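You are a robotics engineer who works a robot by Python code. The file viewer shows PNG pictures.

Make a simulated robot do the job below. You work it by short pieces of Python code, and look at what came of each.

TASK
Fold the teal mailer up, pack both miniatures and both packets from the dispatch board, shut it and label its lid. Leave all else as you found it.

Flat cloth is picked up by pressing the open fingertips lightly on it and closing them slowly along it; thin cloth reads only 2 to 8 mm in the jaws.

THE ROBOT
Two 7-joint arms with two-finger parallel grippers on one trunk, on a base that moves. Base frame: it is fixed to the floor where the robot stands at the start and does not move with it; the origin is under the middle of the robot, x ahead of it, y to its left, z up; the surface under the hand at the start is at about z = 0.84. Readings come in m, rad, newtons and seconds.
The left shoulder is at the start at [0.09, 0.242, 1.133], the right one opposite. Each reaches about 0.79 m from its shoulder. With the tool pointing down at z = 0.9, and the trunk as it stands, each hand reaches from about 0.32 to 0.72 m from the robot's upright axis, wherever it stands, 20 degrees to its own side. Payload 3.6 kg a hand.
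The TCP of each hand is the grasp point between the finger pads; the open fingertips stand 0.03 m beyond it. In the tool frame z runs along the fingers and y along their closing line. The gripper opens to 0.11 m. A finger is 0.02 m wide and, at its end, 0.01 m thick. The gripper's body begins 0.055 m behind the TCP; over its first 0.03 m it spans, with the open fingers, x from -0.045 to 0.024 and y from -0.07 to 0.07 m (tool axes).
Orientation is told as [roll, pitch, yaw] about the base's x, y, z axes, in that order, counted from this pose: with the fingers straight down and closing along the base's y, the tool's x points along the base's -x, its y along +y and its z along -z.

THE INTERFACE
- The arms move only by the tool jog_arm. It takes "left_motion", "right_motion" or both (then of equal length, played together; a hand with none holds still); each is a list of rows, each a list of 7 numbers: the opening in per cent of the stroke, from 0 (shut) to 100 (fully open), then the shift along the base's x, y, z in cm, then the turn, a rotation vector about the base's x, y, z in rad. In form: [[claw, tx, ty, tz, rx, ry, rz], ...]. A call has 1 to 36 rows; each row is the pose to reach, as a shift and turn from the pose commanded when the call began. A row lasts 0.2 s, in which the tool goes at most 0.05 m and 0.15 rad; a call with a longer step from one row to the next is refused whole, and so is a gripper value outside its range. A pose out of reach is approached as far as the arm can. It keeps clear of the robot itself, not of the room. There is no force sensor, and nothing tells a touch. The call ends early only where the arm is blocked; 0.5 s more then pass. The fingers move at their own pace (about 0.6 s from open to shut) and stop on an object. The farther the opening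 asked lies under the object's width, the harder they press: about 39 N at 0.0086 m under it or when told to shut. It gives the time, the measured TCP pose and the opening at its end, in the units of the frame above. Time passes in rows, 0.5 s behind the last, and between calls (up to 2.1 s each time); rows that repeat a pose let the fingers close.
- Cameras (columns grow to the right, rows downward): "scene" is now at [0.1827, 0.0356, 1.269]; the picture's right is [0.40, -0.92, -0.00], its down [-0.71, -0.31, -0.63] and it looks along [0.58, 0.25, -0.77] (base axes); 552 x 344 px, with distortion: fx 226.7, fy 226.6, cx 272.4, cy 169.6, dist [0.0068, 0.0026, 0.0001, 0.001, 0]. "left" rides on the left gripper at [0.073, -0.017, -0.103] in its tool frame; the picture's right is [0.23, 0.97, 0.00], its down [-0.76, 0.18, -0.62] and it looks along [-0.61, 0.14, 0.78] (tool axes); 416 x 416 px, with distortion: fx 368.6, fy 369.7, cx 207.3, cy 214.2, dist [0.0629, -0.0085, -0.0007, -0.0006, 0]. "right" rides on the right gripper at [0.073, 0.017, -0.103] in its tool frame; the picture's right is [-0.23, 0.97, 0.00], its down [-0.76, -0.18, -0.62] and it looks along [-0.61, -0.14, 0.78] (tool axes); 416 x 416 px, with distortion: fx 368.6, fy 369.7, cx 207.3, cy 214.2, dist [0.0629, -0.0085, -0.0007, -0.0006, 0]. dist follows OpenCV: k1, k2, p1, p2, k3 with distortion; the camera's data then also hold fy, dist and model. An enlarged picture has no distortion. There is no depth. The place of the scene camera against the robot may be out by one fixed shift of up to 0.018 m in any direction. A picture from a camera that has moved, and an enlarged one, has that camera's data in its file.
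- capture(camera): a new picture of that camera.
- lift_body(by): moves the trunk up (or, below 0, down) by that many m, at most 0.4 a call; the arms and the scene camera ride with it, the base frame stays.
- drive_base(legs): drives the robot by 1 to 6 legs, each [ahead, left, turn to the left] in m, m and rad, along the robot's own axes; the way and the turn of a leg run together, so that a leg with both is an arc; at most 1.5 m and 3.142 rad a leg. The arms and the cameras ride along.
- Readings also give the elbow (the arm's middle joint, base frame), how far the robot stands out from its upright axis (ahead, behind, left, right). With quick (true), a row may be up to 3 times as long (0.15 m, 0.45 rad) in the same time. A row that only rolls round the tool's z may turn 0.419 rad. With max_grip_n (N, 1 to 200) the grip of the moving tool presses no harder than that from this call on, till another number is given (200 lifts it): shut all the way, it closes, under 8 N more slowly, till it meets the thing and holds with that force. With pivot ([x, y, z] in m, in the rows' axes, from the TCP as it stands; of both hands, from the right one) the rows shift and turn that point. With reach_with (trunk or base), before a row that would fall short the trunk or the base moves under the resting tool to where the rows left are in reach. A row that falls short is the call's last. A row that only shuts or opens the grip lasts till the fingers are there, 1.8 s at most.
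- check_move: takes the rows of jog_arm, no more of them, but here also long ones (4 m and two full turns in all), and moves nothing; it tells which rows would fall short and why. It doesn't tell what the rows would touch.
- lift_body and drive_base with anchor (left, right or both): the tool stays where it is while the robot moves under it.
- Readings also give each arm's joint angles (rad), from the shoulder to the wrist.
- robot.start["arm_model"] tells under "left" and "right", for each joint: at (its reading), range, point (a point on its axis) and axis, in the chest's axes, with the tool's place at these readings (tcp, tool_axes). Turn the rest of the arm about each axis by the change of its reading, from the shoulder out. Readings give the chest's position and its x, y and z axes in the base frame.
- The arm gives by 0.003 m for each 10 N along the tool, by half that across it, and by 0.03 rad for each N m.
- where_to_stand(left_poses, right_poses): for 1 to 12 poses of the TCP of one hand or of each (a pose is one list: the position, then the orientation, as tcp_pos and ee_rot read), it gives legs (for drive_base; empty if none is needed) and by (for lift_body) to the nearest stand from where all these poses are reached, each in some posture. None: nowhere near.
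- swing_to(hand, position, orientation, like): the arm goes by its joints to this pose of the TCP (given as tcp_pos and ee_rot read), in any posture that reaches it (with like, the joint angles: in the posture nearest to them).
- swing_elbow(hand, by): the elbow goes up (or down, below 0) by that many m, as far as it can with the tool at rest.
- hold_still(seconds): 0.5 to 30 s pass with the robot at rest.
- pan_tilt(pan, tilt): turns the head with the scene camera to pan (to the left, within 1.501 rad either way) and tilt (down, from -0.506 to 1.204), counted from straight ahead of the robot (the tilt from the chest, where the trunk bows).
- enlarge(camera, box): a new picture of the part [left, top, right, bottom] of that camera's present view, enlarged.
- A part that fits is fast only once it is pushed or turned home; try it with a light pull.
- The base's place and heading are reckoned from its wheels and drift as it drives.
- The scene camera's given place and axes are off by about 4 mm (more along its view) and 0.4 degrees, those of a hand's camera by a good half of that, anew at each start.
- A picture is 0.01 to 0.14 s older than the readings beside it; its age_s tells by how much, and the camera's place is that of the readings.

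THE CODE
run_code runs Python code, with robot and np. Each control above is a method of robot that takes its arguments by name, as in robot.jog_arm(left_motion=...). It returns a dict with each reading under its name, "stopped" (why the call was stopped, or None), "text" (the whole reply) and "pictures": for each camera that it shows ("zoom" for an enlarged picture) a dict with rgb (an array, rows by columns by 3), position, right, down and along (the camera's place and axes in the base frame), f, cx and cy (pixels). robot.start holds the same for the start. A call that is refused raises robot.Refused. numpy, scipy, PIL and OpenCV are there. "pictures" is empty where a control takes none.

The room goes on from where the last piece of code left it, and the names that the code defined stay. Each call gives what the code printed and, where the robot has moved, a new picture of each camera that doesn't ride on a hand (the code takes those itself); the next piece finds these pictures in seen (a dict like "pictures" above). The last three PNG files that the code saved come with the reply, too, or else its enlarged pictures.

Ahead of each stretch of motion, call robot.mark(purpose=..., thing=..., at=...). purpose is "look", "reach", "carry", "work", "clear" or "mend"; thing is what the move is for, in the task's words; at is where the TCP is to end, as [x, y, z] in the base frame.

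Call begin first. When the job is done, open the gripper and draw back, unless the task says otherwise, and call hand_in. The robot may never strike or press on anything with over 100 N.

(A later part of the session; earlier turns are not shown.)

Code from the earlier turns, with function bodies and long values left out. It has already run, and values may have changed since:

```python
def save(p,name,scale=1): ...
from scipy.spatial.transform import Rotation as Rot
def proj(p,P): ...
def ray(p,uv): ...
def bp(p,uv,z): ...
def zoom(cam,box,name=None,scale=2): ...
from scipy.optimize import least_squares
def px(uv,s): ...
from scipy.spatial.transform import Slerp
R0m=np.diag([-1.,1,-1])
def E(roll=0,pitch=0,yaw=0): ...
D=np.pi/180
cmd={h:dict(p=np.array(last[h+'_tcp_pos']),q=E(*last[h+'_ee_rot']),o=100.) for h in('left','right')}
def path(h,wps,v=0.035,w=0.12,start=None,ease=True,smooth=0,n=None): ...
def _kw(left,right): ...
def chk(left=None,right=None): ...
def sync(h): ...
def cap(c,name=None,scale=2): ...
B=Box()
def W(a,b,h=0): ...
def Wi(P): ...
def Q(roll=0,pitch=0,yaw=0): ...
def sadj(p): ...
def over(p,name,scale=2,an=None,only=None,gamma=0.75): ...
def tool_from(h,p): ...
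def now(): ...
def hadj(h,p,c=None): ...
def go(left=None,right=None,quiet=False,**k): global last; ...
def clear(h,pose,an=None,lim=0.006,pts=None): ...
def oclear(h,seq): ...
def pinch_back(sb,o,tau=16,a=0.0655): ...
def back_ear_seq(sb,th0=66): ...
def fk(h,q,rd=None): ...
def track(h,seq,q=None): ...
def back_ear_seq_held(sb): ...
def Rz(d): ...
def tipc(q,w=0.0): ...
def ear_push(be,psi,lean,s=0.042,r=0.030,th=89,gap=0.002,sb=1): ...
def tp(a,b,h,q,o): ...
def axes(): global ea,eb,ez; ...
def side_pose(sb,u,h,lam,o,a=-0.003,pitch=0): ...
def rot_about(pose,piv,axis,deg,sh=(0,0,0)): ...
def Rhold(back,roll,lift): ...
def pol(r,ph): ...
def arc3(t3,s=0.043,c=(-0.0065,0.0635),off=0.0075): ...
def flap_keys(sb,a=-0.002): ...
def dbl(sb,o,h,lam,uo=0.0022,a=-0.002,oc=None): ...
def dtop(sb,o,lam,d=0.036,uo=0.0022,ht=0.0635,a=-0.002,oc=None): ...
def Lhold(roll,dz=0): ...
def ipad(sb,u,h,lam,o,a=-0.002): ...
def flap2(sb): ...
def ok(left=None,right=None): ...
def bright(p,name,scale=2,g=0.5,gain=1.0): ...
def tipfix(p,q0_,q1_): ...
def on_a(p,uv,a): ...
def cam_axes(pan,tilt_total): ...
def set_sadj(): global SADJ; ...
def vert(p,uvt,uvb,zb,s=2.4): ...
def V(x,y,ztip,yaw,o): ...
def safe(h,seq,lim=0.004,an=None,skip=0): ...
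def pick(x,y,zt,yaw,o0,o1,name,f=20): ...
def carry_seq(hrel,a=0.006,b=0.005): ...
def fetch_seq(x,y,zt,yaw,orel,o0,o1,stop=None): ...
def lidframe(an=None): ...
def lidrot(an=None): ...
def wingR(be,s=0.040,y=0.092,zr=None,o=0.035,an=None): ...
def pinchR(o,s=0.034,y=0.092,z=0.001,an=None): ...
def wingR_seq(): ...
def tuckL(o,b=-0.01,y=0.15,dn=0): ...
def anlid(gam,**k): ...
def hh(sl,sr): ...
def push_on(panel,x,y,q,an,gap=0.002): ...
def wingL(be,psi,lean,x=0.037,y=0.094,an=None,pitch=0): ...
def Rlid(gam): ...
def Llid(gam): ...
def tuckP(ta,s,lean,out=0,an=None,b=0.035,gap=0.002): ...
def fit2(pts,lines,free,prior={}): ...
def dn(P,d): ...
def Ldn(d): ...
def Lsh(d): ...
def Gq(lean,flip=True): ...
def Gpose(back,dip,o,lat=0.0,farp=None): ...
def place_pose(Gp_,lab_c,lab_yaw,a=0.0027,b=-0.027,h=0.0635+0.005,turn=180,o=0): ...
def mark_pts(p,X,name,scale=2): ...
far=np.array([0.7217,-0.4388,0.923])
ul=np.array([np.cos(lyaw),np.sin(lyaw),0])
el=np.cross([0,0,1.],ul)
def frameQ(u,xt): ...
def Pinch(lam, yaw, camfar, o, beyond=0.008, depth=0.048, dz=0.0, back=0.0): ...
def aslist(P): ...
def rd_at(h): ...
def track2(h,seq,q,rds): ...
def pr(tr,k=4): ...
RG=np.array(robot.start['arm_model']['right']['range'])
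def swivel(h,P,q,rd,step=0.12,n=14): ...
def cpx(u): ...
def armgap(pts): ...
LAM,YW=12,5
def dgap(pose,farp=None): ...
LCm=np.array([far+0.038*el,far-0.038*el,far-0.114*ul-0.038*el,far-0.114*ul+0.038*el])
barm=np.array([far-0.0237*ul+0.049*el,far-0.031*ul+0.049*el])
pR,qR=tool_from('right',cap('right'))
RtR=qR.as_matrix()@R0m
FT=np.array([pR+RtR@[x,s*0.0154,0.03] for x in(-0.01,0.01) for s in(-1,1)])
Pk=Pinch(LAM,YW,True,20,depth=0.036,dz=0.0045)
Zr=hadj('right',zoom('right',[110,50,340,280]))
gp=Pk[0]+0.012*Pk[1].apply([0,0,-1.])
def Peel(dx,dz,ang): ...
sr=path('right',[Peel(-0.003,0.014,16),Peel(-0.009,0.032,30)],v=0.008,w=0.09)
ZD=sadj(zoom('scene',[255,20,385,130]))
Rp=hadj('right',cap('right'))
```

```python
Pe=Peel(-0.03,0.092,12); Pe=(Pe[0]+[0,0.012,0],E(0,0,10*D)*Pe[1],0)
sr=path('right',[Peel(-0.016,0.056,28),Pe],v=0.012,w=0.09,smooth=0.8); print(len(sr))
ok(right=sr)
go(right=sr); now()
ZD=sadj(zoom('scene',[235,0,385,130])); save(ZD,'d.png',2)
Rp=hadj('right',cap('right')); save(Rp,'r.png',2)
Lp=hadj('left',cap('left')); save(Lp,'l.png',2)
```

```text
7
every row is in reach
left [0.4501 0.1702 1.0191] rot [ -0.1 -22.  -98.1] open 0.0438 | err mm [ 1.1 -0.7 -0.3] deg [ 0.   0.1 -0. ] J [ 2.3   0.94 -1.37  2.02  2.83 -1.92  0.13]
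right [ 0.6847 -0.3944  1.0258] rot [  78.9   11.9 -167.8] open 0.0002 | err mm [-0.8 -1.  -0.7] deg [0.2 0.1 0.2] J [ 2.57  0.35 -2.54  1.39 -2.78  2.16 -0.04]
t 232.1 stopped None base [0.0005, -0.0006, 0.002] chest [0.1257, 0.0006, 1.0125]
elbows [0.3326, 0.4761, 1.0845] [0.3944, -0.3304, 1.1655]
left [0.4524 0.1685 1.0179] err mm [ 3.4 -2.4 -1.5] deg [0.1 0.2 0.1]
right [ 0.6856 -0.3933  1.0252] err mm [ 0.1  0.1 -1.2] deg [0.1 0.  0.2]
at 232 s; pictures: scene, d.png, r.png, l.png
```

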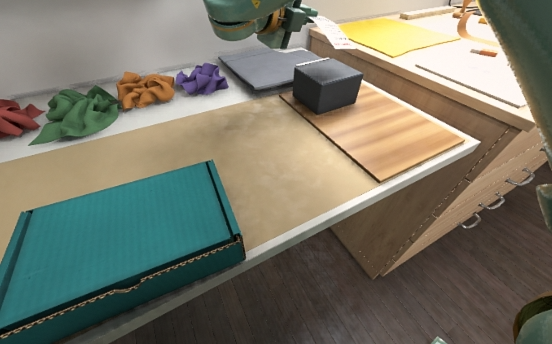

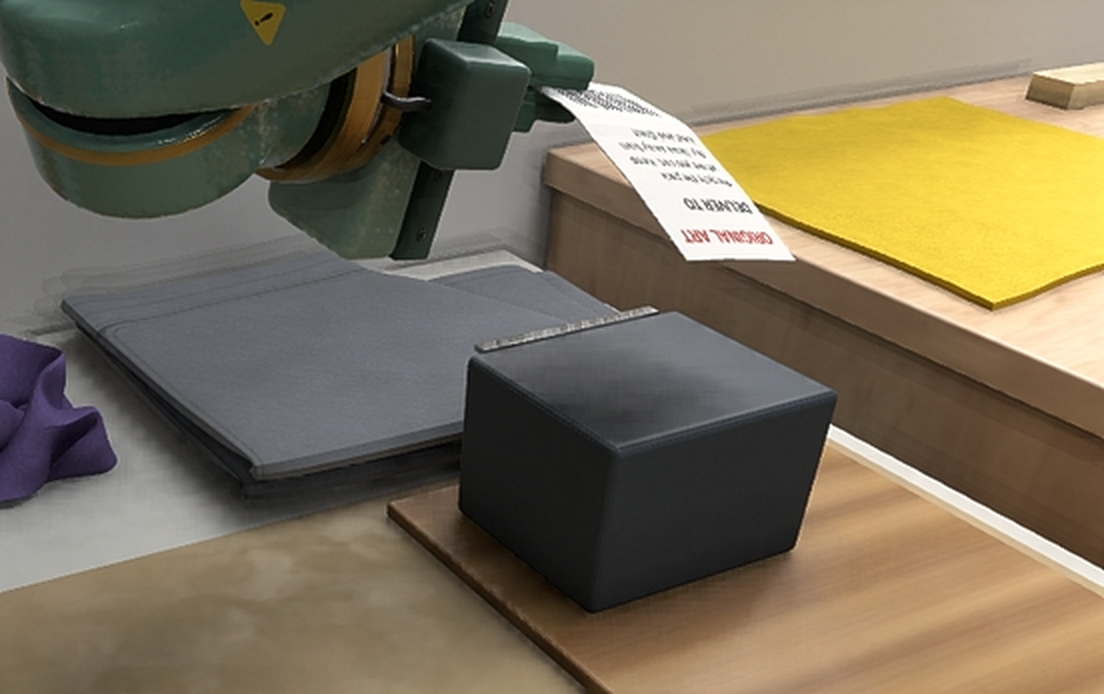

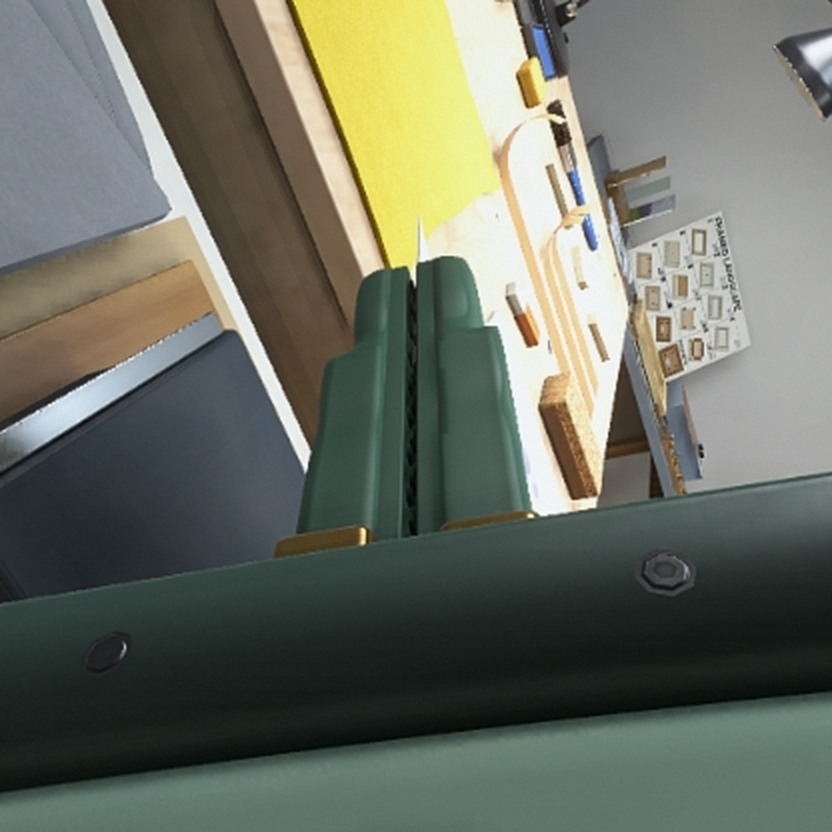

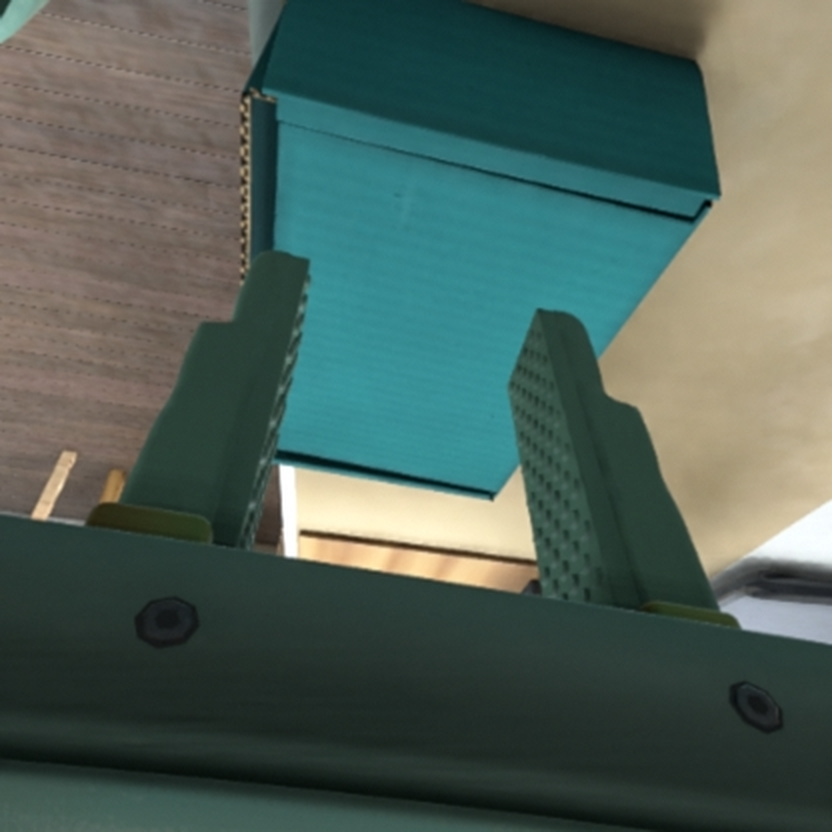

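```python
pR,qR=tool_from('right',cap('right')); RtR=qR.as_matrix()@R0m
# label end in the tool frame, from the pinch
pk=np.array([0.7172,-0.4066,0.9317]); Rk=(Rot.from_rotvec(np.array([0,0.3,0.3])*D)*Pk[1]).as_matrix()@R0m
c0=(np.array([0.7234,-0.4008,0.931])-pk)@Rk; print('near corner in tool',np.round(c0,4), 'len dir',np.round(-ul@Rk,3),'tool y',np.round(RtR[:,1],2))
def labpts(p,Rt,x0,z0,psi,a1,a2,st):
    sdir=Rt@np.array([-np.cos(psi),0,-np.sin(psi)]); tdir=Rt@np.array([-np.sin(psi),0,np.cos(psi)]); dn_=np.cross(sdir,tdir); dn_*=-np.sign(dn_[2])
    O=p+Rt@np.array([x0,0,z0]); out=[]
    for s,t in st:
        P=O+t*tdir
        for k,a in enumerate((0,a1,a1+a2)):
            l=np.clip(s-0.038*k,0,0.038); P=P+l*(np.cos(a)*sdir+np.sin(a)*dn_)
        out.append(P)
    return np.array(out)
psi0=np.arctan2(-(-ul@Rk)[2],-(-ul@Rk)[0]); print(psi0/D)
obs=[((686,260),(0.114,0)),((795,261),(0.114,0.076))]
def f(v):
    X=labpts(pR,RtR,c0[0],c0[2],v[0],v[1],v[1]*0.35,[o[1] for o in obs])+v[2:5]*0
    return np.concatenate([proj(ZD,x)-px(o[0],2) for x,o in zip(X,obs)])
s=least_squares(lambda v:f(np.r_[v,0,0,0]),[psi0,0.3]); print(s.x/D,np.round(s.fun,1))
X=labpts(pR,RtR,c0[0],c0[2],s.x[0],s.x[1],s.x[1]*0.35,[(a,b) for a in(0,0.038,0.076,0.114) for b in(0,0.076)]); mark_pts(ZD,X,'d.png'); print(np.round(X,3))
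LM=dict(x0=c0[0],z0=c0[2],psi=psi0,a1=s.x[1],a2=s.x[1]*0.35)
```

```text
near corner in tool [ 0.0064 -0.0018 -0.0053] len dir [-0.996 -0.024 -0.089] tool y [-0.16 -0.23  0.96]
5.122826799198508
[ 5.9001 12.4142] [0.3 1.  2.  0.8]
[[ 0.69  -0.387  1.028]
 [ 0.702 -0.46   1.012]
 [ 0.653 -0.391  1.02 ]
 [ 0.665 -0.465  1.005]
 [ 0.618 -0.393  1.006]
 [ 0.63  -0.467  0.99 ]
 [ 0.585 -0.395  0.988]
 [ 0.596 -0.468  0.973]]
at 232 s; pictures: d.png
```

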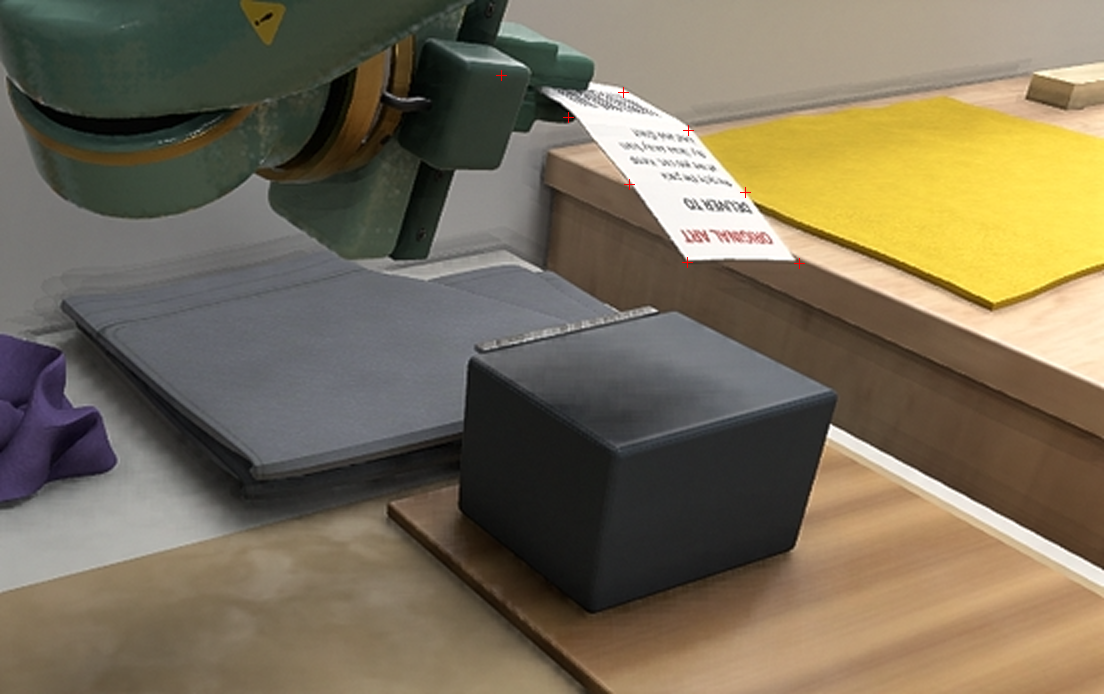

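```python
LM['psi']=5.5*D
def Lay(a,b,h,lam=4,roll=2,dyaw=0,o=0):
    """pose that puts the label's gripped near corner at (a,b,h), its length along +a"""
    Rb=E(0,0,B.yaw+dyaw*D)*E(-lam*D,0,0)*E(0,roll*D,0)
    sd,td=Rb.apply([1,0,0.]),Rb.apply([0,1,0.]); ps=LM['psi']
    xt=-np.cos(ps)*sd-np.sin(ps)*td; zt=-np.sin(ps)*sd+np.cos(ps)*td
    q=frameQ(zt,xt); Rt=q.as_matrix()@R0m
    return (W(a,b,h)-Rt@np.array([LM['x0'],0,LM['z0']]),q,o)
def labW(P,st=[(0,0),(0,0.076),(0.114,0),(0.114,0.076)]): return labpts(P[0],P[1].as_matrix()@R0m,LM['x0'],LM['z0'],LM['psi'],LM['a1'],LM['a2'],st)
Pl=Lay(-0.053,-0.067,0.088); print(np.round(aslist(Pl),3),np.round([Wi(x) for x in labW(Pl)],4)); print(clear('right',Pl,lim=0.012))
robot.mark(purpose='carry',thing='label',at=list(map(float,Pl[0])))
r=robot.lift_body(by=0.10,anchor='both'); last=r; print(r['text'])
sync('left'); sync('right'); cmd['left']['o']=40; cmd['right']['o']=0
set_sadj()
```

```text
[ 0.398 -0.032  0.931  1.505  0.041 -0.05 ] [[-0.053  -0.067   0.088 ]
 [-0.053   0.0088  0.0827]
 [ 0.0578 -0.0686  0.0651]
 [ 0.0578  0.0072  0.0597]]
{'F-:lid': 8, 'F-:tuck': 11, 'F-:or': 11, 'F-:sr': 10, 'F-:ir': 11, 'body:f': 10, 'body:fr': 4, 'body:or': 1, 'body:sr': 2, 'body:ir': 9, 'side:or': 3, 'side:sr': 3, 'side:ir': 10}
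time_s: 234.3
left_tcp_pos: [0.4499, 0.1705, 1.0196]
left_ee_rot: [-0.001, -0.384, -1.712]
left_opening: 0.0438
left_joint angles: [1.927, 0.946, -1.442, 2.014, 2.496, -1.726, -0.089]
left_elbow: [0.3013, 0.4754, 1.1398]
right_tcp_pos: [0.6845, -0.3939, 1.0253]
right_ee_rot: [1.377, 0.206, -2.928]
right_opening: 0.0002
right_joint angles: [2.129, 0.276, -2.512, 1.112, -2.793, 2.033, 0.082]
right_elbow: [0.394, -0.3107, 1.1871]
trunk travel left (down, up): [-0.229, 0.534]
robot x, y, heading: [0.0005, -0.0006, 0.002]
stands out: [0.75, 0.273, 0.544, 0.426]
chest position: [0.0796, 0.0007, 1.1132]
chest axes: [[0.975, 0.0, -0.2221], [0.0, 1.0, 0.0], [0.2221, 0.0, 0.975]]
head pan, tilt: [-0.55, 0.799]
at 234 s; pictures: scene
```

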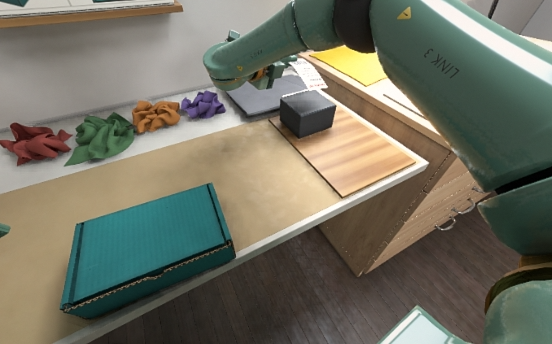

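```python
r0=cmd['right']
Hov=Lay(-0.053,-0.076,0.112)
def turn_between(f):
    # yaw on steadily while the lean and roll blend
    tot=(Hov[1]*r0['q'].inv()); z=165*D
    q1=E(0,0,-z)*Hov[1]; return E(0,0,z*f)*Slerp([0,1],Rot.concatenate([r0['q'],q1]))(f)
wp=[(np.array([0.65,-0.27,1.025]),turn_between(0.28),0),(np.array([0.585,-0.16,1.015]),turn_between(0.55),0),(np.array([0.48,-0.07,1.0]),turn_between(0.82),0),(Hov[0]+[0.005,-0.003,0.018],turn_between(0.98),0),Hov]
sr=path('right',wp,v=0.03,w=0.115,smooth=1.5); print(len(sr))
t=track2('right',sr,last['right_joint angles'],[last]*len(sr)); pr(t,3)
print('label low',[round(labW(p)[:,2].min(),3) for p in sr][::2]); print(safe('right',sr,lim=0.005))
Lw=tp(0.041,0.065,0.125,Q(-10,0,-90),0)
sl=path('left',[Lw],v=0.015,w=0.05); sl=[(cmd['left']['p'],cmd['left']['q'],40)]*(len(sr)-len(sl))+sl
print(hh(sl,sr)); chk(left=sl,right=sr)
print(robot.check_move(**_kw(None,sr[::2]+[Hov,Lay(-0.053,-0.071,0.088),Lay(-0.08,-0.075,0.09)]))['text'])
```

```text
27
[ 2.15  0.29 -2.51  1.17 -2.81  2.02  0.11] elb [ 0.392 -0.313  1.192] wr [ 0.627 -0.208  1.061] 0.0
[ 2.27  0.36 -2.51  1.57 -2.96  1.94  0.25] elb [ 0.375 -0.334  1.224] wr [ 0.558 -0.184  1.057] 0.0
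[ 2.34  0.41 -2.51  1.84 -3.13  1.82  0.34] elb [ 0.361 -0.35   1.241] wr [ 0.499 -0.176  1.055] 0.0
[ 2.38  0.47 -2.54  2.06 -3.35  1.7   0.42] elb [ 0.349 -0.368  1.248] wr [ 0.448 -0.183  1.049] 0.0
[ 2.4   0.54 -2.57  2.2  -3.59  1.53  0.48] elb [ 0.339 -0.388  1.246] wr [ 0.413 -0.197  1.042] 0.0
[ 2.39  0.63 -2.59  2.29 -3.83  1.3   0.57] elb [ 0.328 -0.412  1.236] wr [ 0.39  -0.214  1.034] 0.0
[ 2.36  0.71 -2.6   2.33 -4.11  1.05  0.71] elb [ 0.319 -0.434  1.22 ] wr [ 0.378 -0.229  1.024] 0.0
[ 2.29  0.77 -2.55  2.31 -4.47  0.8   0.97] elb [ 0.317 -0.447  1.199] wr [ 0.378 -0.234  1.013] 0.0
[ 2.2   0.77 -2.54  2.27 -5.03  0.73  1.36] elb [ 0.325 -0.446  1.179] wr [ 0.382 -0.235  0.989] 0.0
[ 2.14  0.7  -2.56  2.21 -5.26  0.81  1.45] elb [ 0.341 -0.43   1.171] wr [ 0.387 -0.23   0.967] 0.0
label low [np.float64(0.973), np.float64(0.975), np.float64(0.977), np.float64(0.978), np.float64(0.979), np.float64(0.978), np.float64(0.977), np.float64(0.975), np.float64(0.973), np.float64(0.971), np.float64(0.968), np.float64(0.96), np.float64(0.946), np.float64(0.927)]
{}
0.117
right hand would fall short: row 4, 5, 6, 7, 8, 9, 10, 11, 12, 13, 14, 15, 16, 17, 18, 19, 20, 21, 22, 23, 24, 25, 26, 27 (row 4: joint 3, 5 at its end (1 is at the shoulder); short by 0.006 m and 0.052 rad; another posture of the arm reaches the last pose; with reach_with the robot looks for a place from which the rows are in reach)
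right hand would fall short: row 3, 4, 5, 6, 7, 8, 9, 10, 11, 12, 13, 14, 15, 16, 17 (row 3: joint 3, 5 at its end (1 is at the shoulder); short by 0.024 m and 0.157 rad; another posture of the arm reaches the last pose; with reach_with the robot looks for a place from which the rows are in reach)
at 234 s; pictures: scene
```

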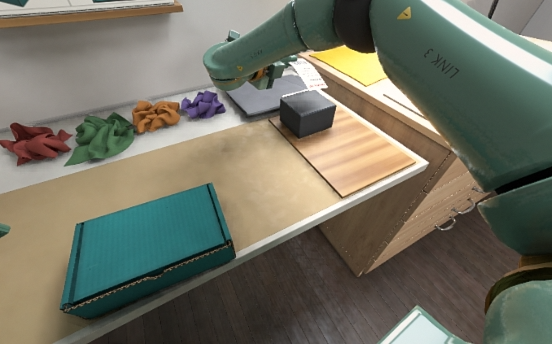

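```python
q0=np.array(last['right_joint angles'])
qs=track2('right',[Hov],[1.3,0.95,-1.3,2.2,-1.2,0.4,-2.4],[last])[0][0]
SW=swivel('right',Hov,qs,last,0.3,7)
for q_,e,er in SW: print(np.round(q_,2),'elb',np.round(e[3],3),'ok' if((q_>RG[:,0])&(q_<RG[:,1])).all() else '')
def pose_of(q):
    Tt=fk('right',q)[0]; return (Tt[:3,3],Rot.from_matrix(Tt[:3,:3]@R0m.T),0)
for f in np.linspace(0,1,11):
    q=q0+(qs-q0)*f; P=pose_of(q); u=P[1].apply([0,0,-1.]); Rt=P[1].as_matrix()@R0m
    print(round(f,1),np.round(P[0],3),'u',np.round(u,2),'x',np.round(Rt[:,0],2),'lab',round(labW(P)[:,2].min(),3),oclear('right',[P])['zmin'])
```

```text
[ 1.61  0.98 -1.89  2.21  0.36  0.37 -4.06] elb [ 0.291 -0.485  1.065] 
[ 1.52  0.99 -1.78  2.21  0.17  0.35 -3.88] elb [ 0.284 -0.487  1.051] 
[ 1.43  1.   -1.68  2.21 -0.02  0.34 -3.7 ] elb [ 0.277 -0.488  1.037] 
[ 1.34  1.   -1.57  2.21 -0.22  0.34 -3.52] elb [ 0.271 -0.489  1.024] 
[ 1.24  1.   -1.46  2.21 -0.41  0.36 -3.34] elb [ 0.264 -0.488  1.011] 
[ 1.14  0.99 -1.35  2.21 -0.61  0.38 -3.18] elb [ 0.257 -0.487  0.997] 
[ 1.04  0.97 -1.22  2.21 -0.8   0.43 -3.03] elb [ 0.249 -0.484  0.98 ] 
[ 0.8   0.9  -0.93  2.21 -1.16  0.58 -2.8 ] elb [ 0.229 -0.47   0.94 ] ok
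[ 0.68  0.83 -0.78  2.21 -1.32  0.7  -2.73] elb [ 0.216 -0.457  0.915] ok
[ 0.57  0.74 -0.63  2.21 -1.48  0.84 -2.69] elb [ 0.202 -0.438  0.888] ok
[ 0.47  0.62 -0.49  2.21 -1.62  1.   -2.69] elb [ 0.188 -0.412  0.862] ok
[ 0.4   0.49 -0.37  2.21 -1.76  1.18 -2.71] elb [ 0.176 -0.38   0.839] ok
[ 0.35  0.36 -0.27  2.21 -1.9   1.37 -2.76] elb [ 0.165 -0.343  0.82 ] ok
[ 0.32  0.22 -0.17  2.21 -2.04  1.56 -2.83] elb [ 0.157 -0.304  0.808] ok
0.0 [ 0.683 -0.393  1.026] u [ 0.25 -0.95 -0.19] x [0.96 0.21 0.2 ] lab 0.973 0.964
0.1 [ 0.66  -0.355  0.913] u [ 0.25 -0.83 -0.5 ] x [ 0.88  0.41 -0.24] lab 0.878 0.877
0.2 [ 0.618 -0.302  0.824] u [ 0.18 -0.62 -0.76] x [ 0.57  0.7  -0.43] lab 0.771 0.792
0.3 [ 0.566 -0.24   0.766] u [ 0.06 -0.35 -0.94] x [ 0.17  0.93 -0.33] lab 0.701 0.734
0.4 [ 0.514 -0.176  0.74 ] u [-0.07 -0.04 -1.  ] x [-0.18  0.98 -0.03] lab 0.67 0.709
0.5 [ 0.468 -0.118  0.743] u [-0.17  0.26 -0.95] x [-0.44  0.84  0.31] lab 0.652 0.711
0.6 [ 0.434 -0.072  0.769] u [-0.22  0.53 -0.82] x [-0.62  0.57  0.54] lab 0.657 0.737
0.7 [ 0.412 -0.041  0.811] u [-0.22  0.74 -0.64] x [-0.76  0.28  0.59] lab 0.697 0.781
0.8 [ 0.401 -0.028  0.859] u [-0.16  0.89 -0.43] x [-0.87  0.07  0.48] lab 0.765 0.818
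0.9 [ 0.397 -0.028  0.909] u [-0.07  0.97 -0.23] x [-0.96 -0.    0.28] lab 0.846 0.85
1.0 [ 0.396 -0.041  0.955] u [ 0.05  1.   -0.07] x [-1.    0.05  0.04] lab 0.927 0.887
at 234 s; pictures: none, as the robot has not moved
```

```python
qt=track2('right',[Hov],[1.85,0.88,-2.2,2.21,-2.4,-0.53,-1.35],[last])[0][0]; print(np.round(qt,2))
for q_,e,er in swivel('right',Lay(-0.053,-0.071,0.088),track2('right',[Lay(-0.053,-0.071,0.088)],qt,[last])[0][0],last,0.25,3): print(np.round(q_,2),'elb',np.round(e[3],3),'ok' if((q_>RG[:,0])&(q_<RG[:,1])).all() else '')
for f in np.linspace(0,1,11):
    q=q0+(qt-q0)*f; P=pose_of(q); u=P[1].apply([0,0,-1.]); Rt=P[1].as_matrix()@R0m
    print(round(f,1),np.round(P[0],3),'u',np.round(u,2),'x',np.round(Rt[:,0],2),'lab',round(labW(P)[:,2].min(),3),oclear('right',[P])['zmin'])
```

```text
[ 1.85  0.91 -2.18  2.21 -2.16 -0.49 -1.06]
[ 2.04  0.69 -2.52  2.16 -1.71 -0.8  -1.31] elb [ 0.348 -0.427  1.147] ok
[ 1.95  0.77 -2.4   2.16 -1.85 -0.68 -1.27] elb [ 0.337 -0.444  1.126] ok
[ 1.86  0.83 -2.28  2.16 -2.   -0.59 -1.2 ] elb [ 0.326 -0.456  1.106] ok
[ 1.68  0.91 -2.05  2.16 -2.31 -0.45 -1.01] elb [ 0.308 -0.472  1.072] ok
[ 1.6   0.93 -1.95  2.16 -2.47 -0.41 -0.89] elb [ 0.3   -0.476  1.057] ok
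[ 1.51  0.95 -1.85  2.16 -2.64 -0.38 -0.75] elb [ 0.293 -0.479  1.045] ok
0.0 [ 0.683 -0.393  1.026] u [ 0.25 -0.95 -0.19] x [0.96 0.21 0.2 ] lab 0.973 0.964
0.1 [ 0.696 -0.382  0.975] u [ 0.41 -0.86 -0.31] x [ 0.89  0.45 -0.06] lab 0.945 0.924
0.2 [ 0.698 -0.357  0.922] u [ 0.53 -0.71 -0.47] x [ 0.69  0.68 -0.24] lab 0.889 0.882
0.3 [ 0.688 -0.32   0.874] u [ 0.6  -0.5  -0.62] x [ 0.4   0.86 -0.3 ] lab 0.83 0.845
0.4 [ 0.667 -0.274  0.835] u [ 0.62 -0.25 -0.74] x [ 0.08  0.96 -0.25] lab 0.783 0.804
0.5 [ 0.634 -0.222  0.812] u [ 0.58  0.03 -0.81] x [-0.25  0.96 -0.14] lab 0.755 0.781
0.6 [ 0.593 -0.168  0.807] u [ 0.51  0.32 -0.8 ] x [-0.52  0.85  0.  ] lab 0.747 0.777
0.7 [ 0.545 -0.119  0.821] u [ 0.4   0.57 -0.71] x [-0.74  0.66  0.12] lab 0.752 0.791
0.8 [ 0.495 -0.079  0.853] u [ 0.28  0.79 -0.55] x [-0.88  0.44  0.17] lab 0.785 0.822
0.9 [ 0.445 -0.052  0.899] u [ 0.16  0.93 -0.33] x [-0.97  0.22  0.15] lab 0.845 0.848
1.0 [ 0.396 -0.041  0.955] u [ 0.05  1.   -0.07] x [-1.    0.05  0.04] lab 0.927 0.887
at 234 s; pictures: none, as the robot has not moved
```

```python
N=12
def unpack(v): return np.vstack([q0,v.reshape(N-1,7),qt])
def cost(v):
    Qs=unpack(v); e=[(np.diff(Qs,axis=0)*np.array([1,1,1,1,2,0.7,0.7])).ravel()*1.0,np.diff(Qs,2,axis=0).ravel()*2.0]
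    Ps=[pose_of(q) for q in Qs]; pp=np.array([p[0] for p in Ps]); e.append(np.diff(pp,axis=0).ravel()*5); e.append(np.diff(pp,2,axis=0).ravel()*12)
    for i,P in enumerate(Ps[1:-1],1):
        zlim=0.975 if i<N-2 else (0.96 if i==N-2 else 0.945)
        Rt=P[1].as_matrix()@R0m
        e.append([40*max(0,zlim-labW(P)[:,2].min()),40*max(0,zlim+0.025-P[0][2]),0.6*Rt[2,0],0.3*Rt[2,2]])
        e.append(10*np.maximum(0,Qs[i]-(RG[:,1]-0.1))+10*np.maximum(0,RG[:,0]+0.1-Qs[i]))
    return np.concatenate([np.ravel(x) for x in e])
v0=np.array([q0+(qt-q0)*f+np.sin(np.pi*f)*np.array([0.5,0,0,0,-0.2,0,0]) for f in np.linspace(0,1,N+1)[1:-1]]).ravel()
s=least_squares(cost,v0,max_nfev=25); Qs=unpack(s.x)
for q in Qs:
    P=pose_of(q); print(np.round(q,2),np.round(P[0],3),'u',np.round(P[1].apply([0,0,-1.]),2),'lab',round(labW(P)[:,2].min(),3),'elb',np.round(fk('right',q)[1][3],2))
from scipy.interpolate import CubicSpline
cs=CubicSpline(np.linspace(0,1,N+1),Qs); wpj=[pose_of(cs(f)) for f in np.linspace(0,1,37)[1:]]; wpj[-1]=Hov
sr=path('right',wpj,v=0.032,w=0.12); print(len(sr)); chk(right=sr)
```

```text
[ 2.13  0.28 -2.51  1.11 -2.79  2.03  0.08] [ 0.683 -0.393  1.026] u [ 0.25 -0.95 -0.19] lab 0.973 elb [ 0.39 -0.31  1.19]
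[ 2.21  0.36 -2.43  1.31 -2.75  1.84 -0.01] [ 0.691 -0.362  1.024] u [ 0.44 -0.84 -0.32] lab 0.981 elb [ 0.38 -0.33  1.21]
[ 2.27  0.45 -2.36  1.48 -2.7   1.64 -0.09] [ 0.694 -0.33   1.023] u [ 0.61 -0.67 -0.43] lab 0.984 elb [ 0.37 -0.36  1.22]
[ 2.31  0.56 -2.3   1.63 -2.66  1.41 -0.19] [ 0.69  -0.296  1.024] u [ 0.73 -0.45 -0.52] lab 0.982 elb [ 0.35 -0.39  1.23]
[ 2.32  0.67 -2.24  1.76 -2.61  1.17 -0.28] [ 0.679 -0.261  1.024] u [ 0.81 -0.19 -0.56] lab 0.979 elb [ 0.33 -0.42  1.22]
[ 2.32  0.77 -2.2   1.86 -2.56  0.93 -0.39] [ 0.66  -0.227  1.024] u [ 0.83  0.07 -0.56] lab 0.977 elb [ 0.31 -0.44  1.21]
[ 2.3   0.86 -2.17  1.95 -2.51  0.68 -0.5 ] [ 0.635 -0.194  1.024] u [ 0.79  0.31 -0.53] lab 0.976 elb [ 0.3  -0.46  1.2 ]
[ 2.26  0.93 -2.14  2.01 -2.46  0.44 -0.61] [ 0.604 -0.163  1.021] u [ 0.71  0.52 -0.47] lab 0.977 elb [ 0.29 -0.48  1.19]
[ 2.2   0.97 -2.13  2.07 -2.41  0.21 -0.72] [ 0.569 -0.134  1.016] u [ 0.6   0.69 -0.4 ] lab 0.978 elb [ 0.28 -0.49  1.17]
[ 2.13  0.99 -2.13  2.11 -2.35  0.01 -0.82] [ 0.53  -0.107  1.007] u [ 0.46  0.83 -0.32] lab 0.975 elb [ 0.28 -0.49  1.16]
[ 2.05  0.99 -2.13  2.15 -2.29 -0.18 -0.9 ] [ 0.487 -0.082  0.992] u [ 0.32  0.92 -0.24] lab 0.962 elb [ 0.29 -0.49  1.14]
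[ 1.96  0.96 -2.15  2.19 -2.22 -0.34 -0.99] [ 0.443 -0.06   0.973] u [ 0.17  0.97 -0.16] lab 0.945 elb [ 0.3  -0.48  1.13]
[ 1.85  0.91 -2.18  2.21 -2.16 -0.49 -1.06] [ 0.396 -0.041  0.955] u [ 0.05  1.   -0.07] lab 0.927 elb [ 0.31 -0.47  1.1 ]
28
every row is in reach
at 234 s; pictures: scene
```

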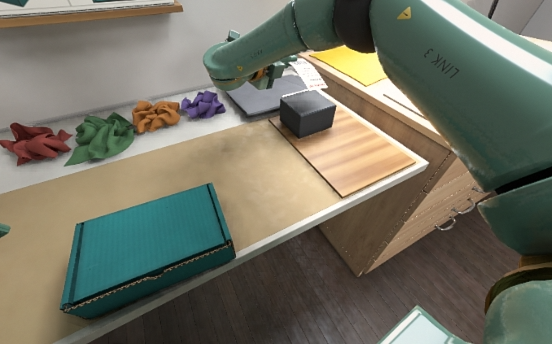

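```python
print(robot.check_move(**_kw(None,sr+[Lay(-0.053,-0.071,0.088),Lay(-0.08,-0.075,0.09),Lay(-0.09,-0.16,0.14)]))['text'])
print(safe('right',sr,lim=0.005),oclear('right',sr),min(min(v[0] for k,v in dgap(p).items()) for p in sr[:10]))
sl=path('left',[Lw],v=0.015,w=0.05); sl=[(cmd['left']['p'],cmd['left']['q'],40)]*(len(sr)-len(sl))+sl
print(hh(sl,sr)); ok(left=sl,right=sr)
robot.mark(purpose='carry',thing='label',at=list(map(float,Lay(-0.053,-0.071,0.088)[0])))
go(left=sl,right=sr); now()
ZB=sadj(zoom('scene',[50,150,290,335])); over(ZB,'s.png',2)
Lp=hadj('left',cap('left')); over(Lp,'l.png'); Rp=hadj('right',cap('right')); over(Rp,'r.png')
```

```text
every row is in reach
{} {'dispenser': 0.056, 'stand': 0.373, 'tray': 0.487, 'zmin': 0.887} 0.0661
0.114
every row is in reach
left [0.5046 0.0829 0.9973] rot [  0.3  -9.9 -98.4] open 0.0 | err mm [ 1.1 -2.9 -0.4] deg [ 0.  -0.3 -0.1] J [ 1.96  0.53 -1.56  1.73  2.38 -1.8   0.05]
right [ 0.3972 -0.0418  0.9559] rot [86.4  2.6 -2.8] open 0.0002 | err mm [ 0.9 -1.2  1.3] deg [0.2 0.3 0.1] J [ 1.73  0.95 -2.03  2.21 -2.37 -0.43 -0.91]
t 240.3 stopped None base [0.0005, -0.0006, 0.002] chest [0.0793, -0.0006, 1.1129]
elbows [0.3789, 0.3738, 1.1578] [0.3, -0.4832, 1.0799]
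left [0.5059 0.0822 0.9975] err mm [ 2.3 -3.6 -0.2] deg [ 0.2 -0.2 -0.1]
right [ 0.3967 -0.0417  0.9553] err mm [ 0.4 -1.1  0.7] deg [0.1 0.2 0.2]
at 240 s; pictures: scene, s.png, l.png, r.png
```

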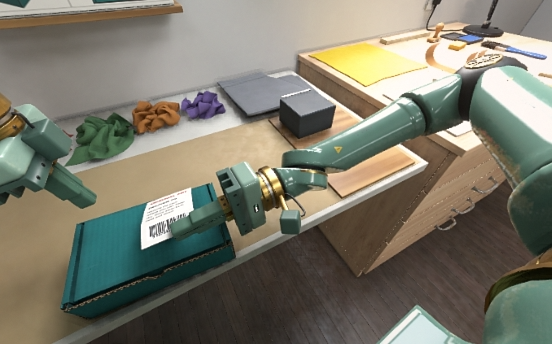

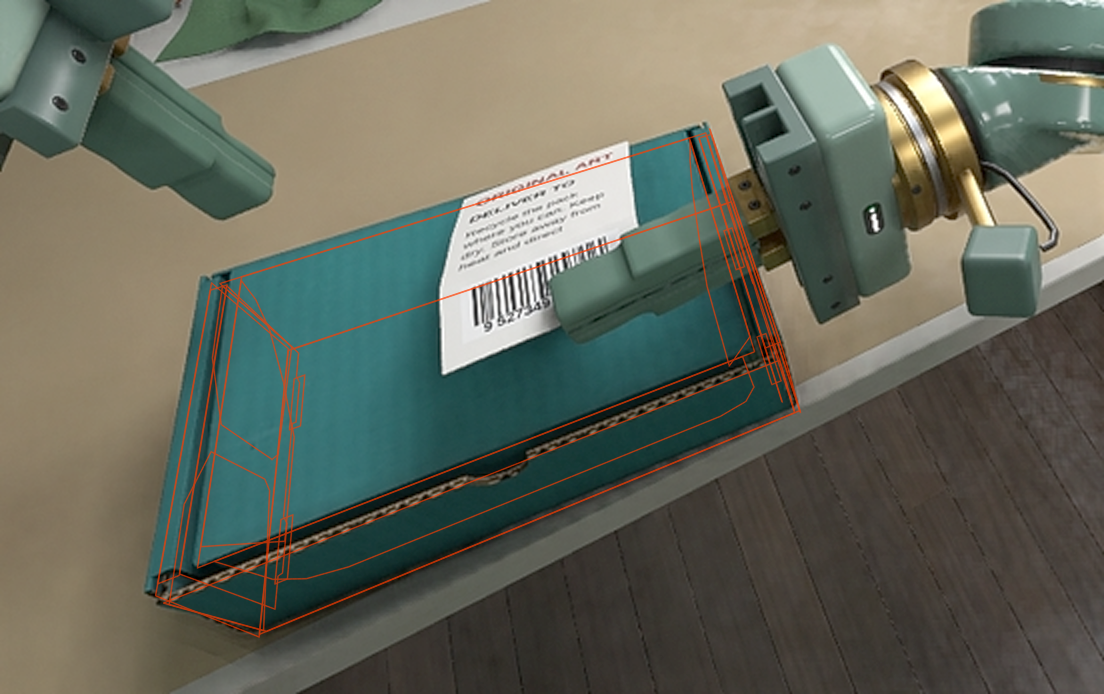

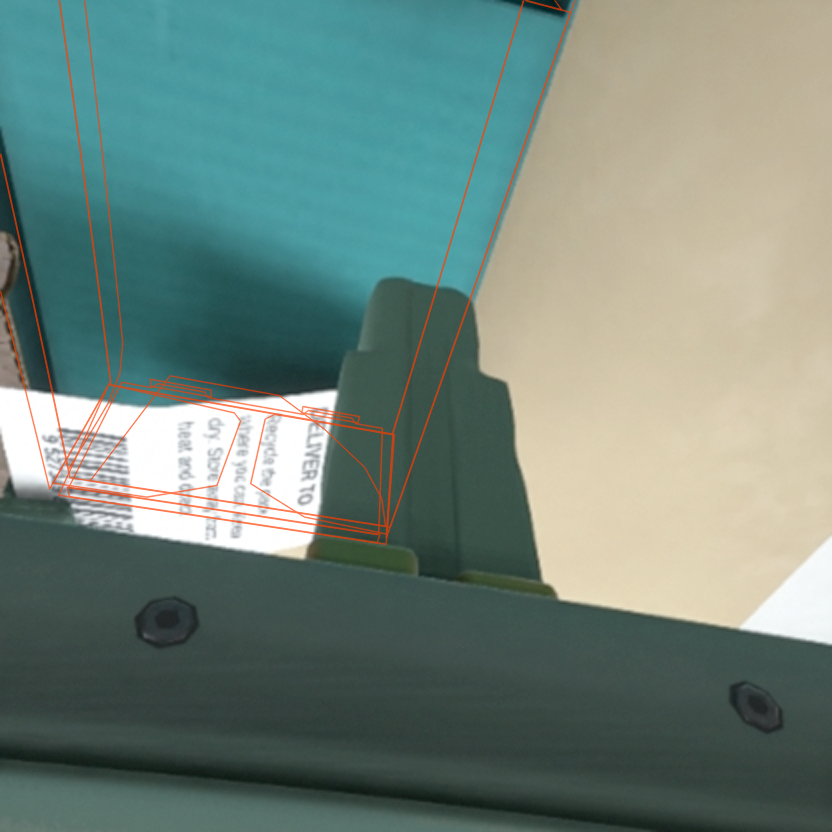

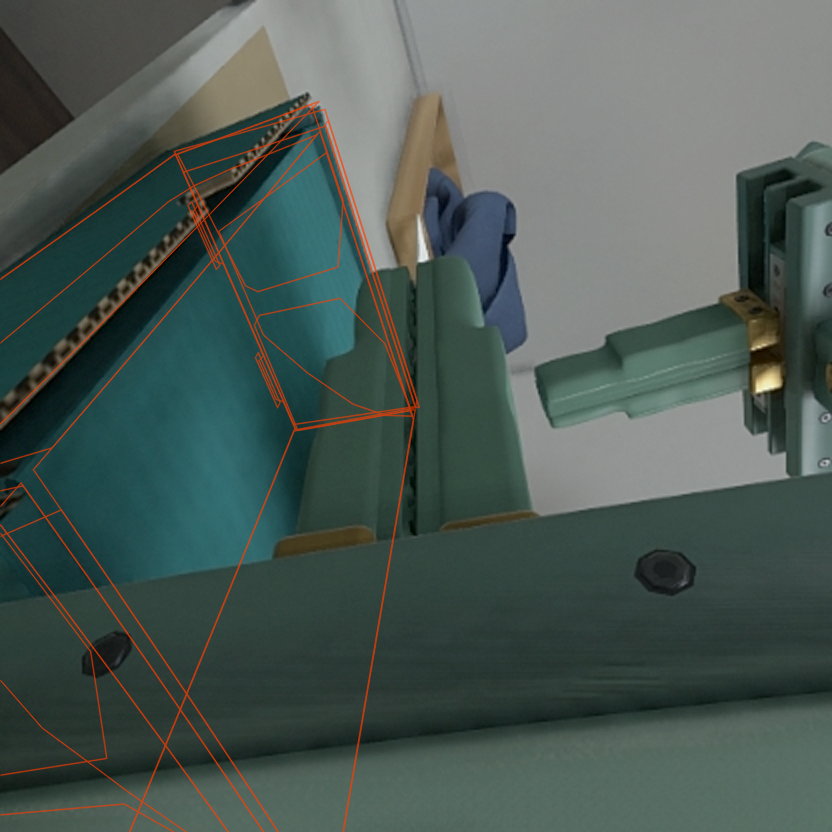

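```python
pR,qR=tool_from('right',cap('right')); PR=(pR,qR,0); RtR=qR.as_matrix()@R0m
ST=[(s,t) for s in(0,0.038,0.076,0.114) for t in(0,0.076)]
XL=labW(PR,ST); print(np.round([Wi(x) for x in XL],4))
Zs=sadj(zoom('scene',[125,160,265,260])); 
body=[pR+RtR@[x,y,-0.055] for x in(-0.024,0.024) for y in(-0.06,0.06)]
mark_pts(Zs,list(XL)+body,'s.png',2.4)
Zl=hadj('left',zoom('left',[0,120,200,320])); mark_pts(Zl,XL,'l.png')
Zr=hadj('right',zoom('right',[130,30,270,170])); mark_pts(Zr,XL,'r.png')
```

```text
[[-0.0525 -0.0771  0.1128]
 [-0.0527 -0.0013  0.1076]
 [-0.0145 -0.0771  0.1113]
 [-0.0147 -0.0013  0.1061]
 [ 0.0223 -0.0776  0.1017]
 [ 0.022  -0.0018  0.0965]
 [ 0.0582 -0.0783  0.0893]
 [ 0.058  -0.0025  0.0842]]
at 240 s; pictures: s.png, l.png, r.png
```

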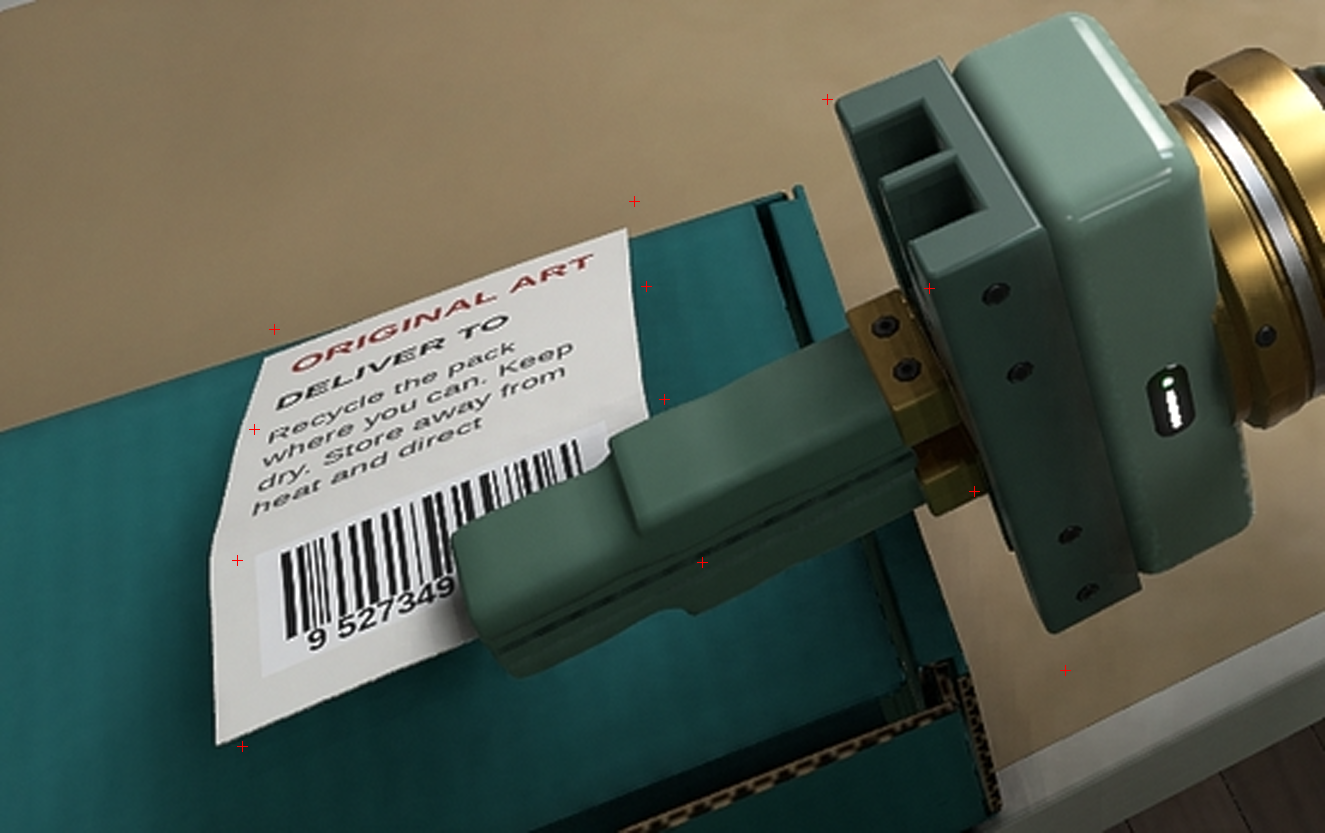

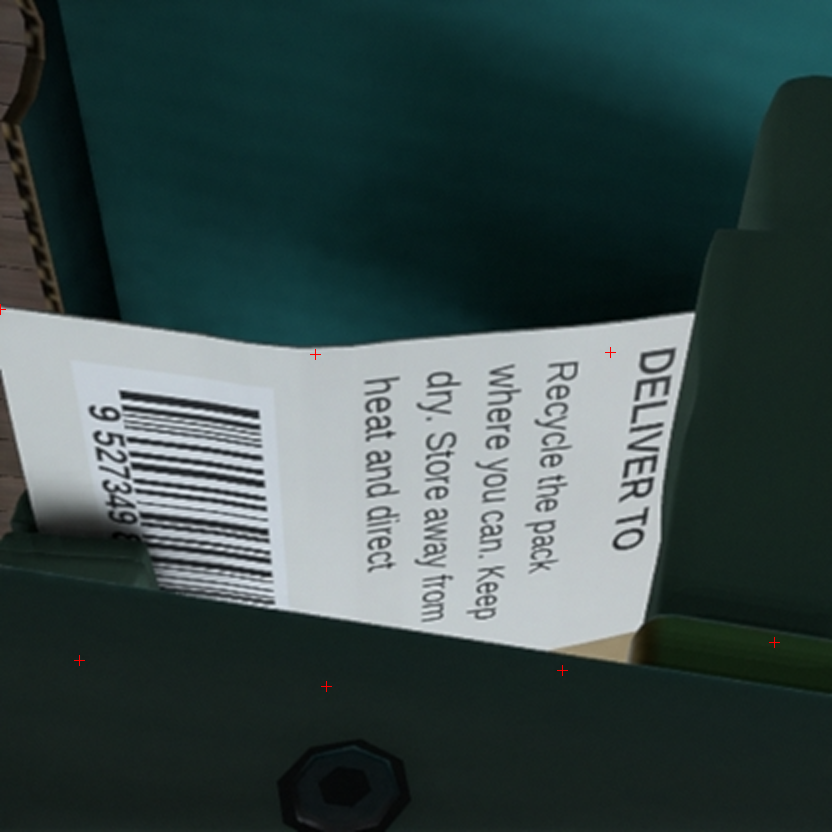

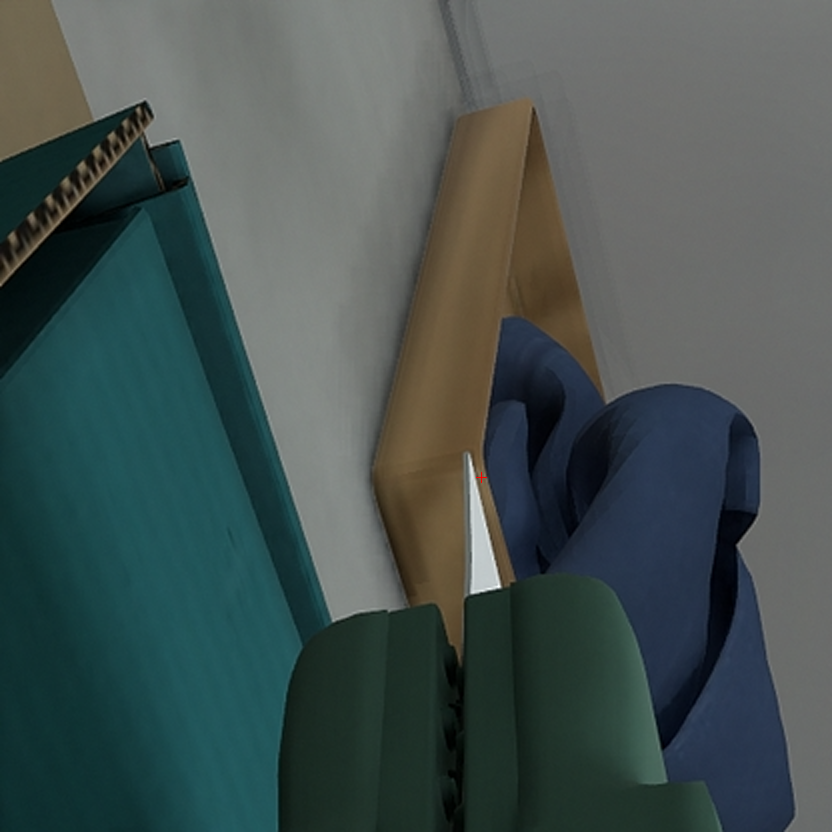

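```python
def lp(v,st): return labpts(pR,RtR,v[0],v[1],v[2],v[3],v[4],st)
def linres(p,s,poly,uvs):
    U=proj(p,poly); out=[]
    for u in uvs:
        u=px(u,s); d=np.diff(U,axis=0); t=np.clip(((u-U[:-1])*d).sum(1)/(d*d).sum(1),-0.2,1.2); r_=u-(U[:-1]+t[:,None]*d); i=np.argmin(np.linalg.norm(r_,axis=1)); out.append(np.cross(np.r_[d[i],0],np.r_[r_[i],0])[2]/np.linalg.norm(d[i]))
    return np.array(out)
Ls=[(s,0.076) for s in(0,0.038,0.076,0.114)]; Rs=[(s,0) for s in(0,0.038,0.076,0.114)]
def f(v):
    S=dict(Zs); S['position']=Zs['position']+v[5:8]
    e=[proj(S,lp(v,[st])[0])-px(u,2.4) for st,u in(((0.114,0.076),(265,357)),((0.114,0),(626,228)),((0,0.076),(217,745)))]
    e+=[linres(S,2.4,lp(v,Rs),[(648,415),(635,330)]),linres(S,2.4,lp(v,Ls),[(212,640),(235,450)]),linres(S,2.4,lp(v,[(0,0),(0,0.076)]),[(470,641)])]
    e+=[0.5*linres(Zl,2,lp(v,Ls),[(5,307),(120,322),(430,340),(560,327),(692,312)]),0.5*linres(Zl,2,lp(v,[(0,0),(0,0.076)]),[(0,375),(38,530)]),0.5*linres(Zl,2,lp(v,Rs),[(555,650),(630,633)])]
    e+=[0.3*(proj(Zr,lp(v,[(0,0.076)])[0])-px((467,453),2))]
    e+=[(proj(S,pR+RtR@[-0.024,0.06,-0.0555])-px((836,102),2.4))*0.3, v[5:8]/0.002]
    return np.concatenate(e)
s=least_squares(f,[LM['x0'],LM['z0'],LM['psi'],LM['a1'],LM['a2'],0,0,0],x_scale=[1e-3,1e-3,.01,.01,.01,1e-3,1e-3,1e-3]); v=s.x
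print(np.round(v[:2],4),np.round(v[2:5]/D,1),np.round(v[5:],4),np.round(s.fun,1))
print(np.round([Wi(x) for x in lp(v,ST)],4))
LM.update(x0=v[0],z0=v[1],psi=v[2],a1=v[3],a2=v[4])
S=dict(Zs); S['position']=Zs['position']+v[5:8]
for nm,u,h in(('side wall back-right top',(803,186),0.0645),('side wall front-right top',(968,676),0.0645),('lid back right',(755,204),0.0635),('lid front right',(903,690),0.0635),('lid back edge',(2,431),0.0635)):
    print(nm,np.round(Wi(bp(S,px(u,2.4),B.z+h)[0]),4))
for u in((62,5),(120,318)): print('lid front edge (left cam)',np.round(Wi(bp(Zl,px(u,2),B.z+0.0625)[0]),4))
for u in((572,15),(472,300)): print('lid back edge (left cam)',np.round(Wi(bp(Lp,px(u,2),B.z+0.0632)[0]),4))
```

```text
[ 0.0074 -0.0044] [ 4.9 17.1  6.6] [-0.0021 -0.0017 -0.0024] [ 0.5  0.2 -0.1 -0.6  0.1  0.5  0.1  0.3 -1.   0.3  0.7  0.5  0.3  0.8
 -0.4 -0.1 -0.5 -0.5  0.2  0.4  1.4 -0.  -2.9 -2.3 -1.1 -0.9 -1.2]
[[-0.0535 -0.0763  0.1127]
 [-0.0545 -0.0005  0.1076]
 [-0.0155 -0.0759  0.1112]
 [-0.0165 -0.0001  0.1061]
 [ 0.0203 -0.0763  0.0987]
 [ 0.0193 -0.0005  0.0935]
 [ 0.0545 -0.0769  0.082 ]
 [ 0.0535 -0.0011  0.0769]]
side wall back-right top [ 0.0672 -0.1157  0.0645]
side wall front-right top [-0.0681 -0.1162  0.0645]
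lid back right [ 0.0671 -0.1041  0.0635]
lid front right [-0.0654 -0.1041  0.0635]
lid back edge [0.0683 0.0556 0.0635]
lid front edge (left cam) [-0.0598  0.0114  0.0625]
lid front edge (left cam) [-0.0601 -0.0521  0.0625]
lid back edge (left cam) [0.0672 0.1023 0.0632]
lid back edge (left cam) [0.0674 0.0232 0.0632]
at 240 s; pictures: none, as the robot has not moved
```

```python
Pl=Lay(-0.0497,-0.0700,0.0865,lam=2,roll=7,dyaw=0)
Pmid=Lay(-0.049,-0.0705,0.099,lam=2,roll=1)
print(np.round([Wi(x) for x in labW(Pmid)],4).tolist(),clear('right',Pl,lim=0.008))
sr=path('right',[Pmid,Pl],v=0.005,w=0.04,smooth=0.6); print(len(sr))
Lw2=tp(0.041,0.030,0.10,Q(-4,0,-90),0)
sl=path('left',[Lw2],n=len(sr)); print(hh(sl,sr)); ok(left=sl,right=sr)
go(left=sl,right=sr); now()
pR,qR=tool_from('right',cap('right')); RtR=qR.as_matrix()@R0m; print('O',np.round(Wi(labW((pR,qR,0))[0]),4),clear('right',(pR,qR,0),lim=0.006))
TG=[W(a,b,0.064) for a in(-0.0535,0.0605) for b in(-0.0705,0.0055)]
Zs=sadj(zoom('scene',[125,165,265,275])); mark_pts(Zs,TG,'s.png',2.4)
Lp=hadj('left',cap('left')); mark_pts(Lp,TG,'l.png'); Rp=hadj('right',cap('right')); save(Rp,'r.png',2)
```

```text
[[-0.049, -0.0705, 0.099], [-0.049, 0.0055, 0.0963], [0.0596, -0.0715, 0.0707], [0.0596, 0.0045, 0.068]] {'F-:lid': 6, 'F-:wr': 8, 'F-:or': 6, 'F-:sr': 5, 'F-:ir': 6, 'body:fr': 7, 'body:or': 4, 'body:sr': 5, 'side:or': 5, 'side:sr': 6}
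7
0.085
every row is in reach
left [0.4985 0.0491 0.9722] rot [  0.2  -4.  -98.4] open 0.0 | err mm [ 0.4  1.1 -0.9] deg [-0.  -0.2 -0.2] J [ 1.97  0.38 -1.63  1.69  2.32 -1.8   0.15]
right [ 0.4009 -0.0365  0.9294] rot [88.5  6.9 -3.4] open 0.0002 | err mm [-0.4 -0.4  0.7] deg [-0.1 -0.3  0.1] J [ 1.61  0.92 -2.    2.14 -2.33 -0.48 -0.92]
t 241.9 stopped None base [0.0005, -0.0006, 0.002] chest [0.0794, -0.0006, 1.1128]
elbows [0.3969, 0.3301, 1.1611] [0.3055, -0.471, 1.0589]
left [0.4992 0.0482 0.9719] err mm [ 1.1  0.2 -1.2] deg [ 0.1 -0.3 -0. ]
right [ 0.4014 -0.037   0.9271] err mm [ 0.1 -0.9 -1.5] deg [-0.1 -0.1  0.3]
O [-0.0495 -0.0709  0.085 ] {'F-:lid': 4, 'F-:or': 5, 'F-:sr': 4, 'F-:ir': 5, 'body:or': 5, 'body:sr': 6}
at 242 s; pictures: scene, s.png, l.png, r.png
```

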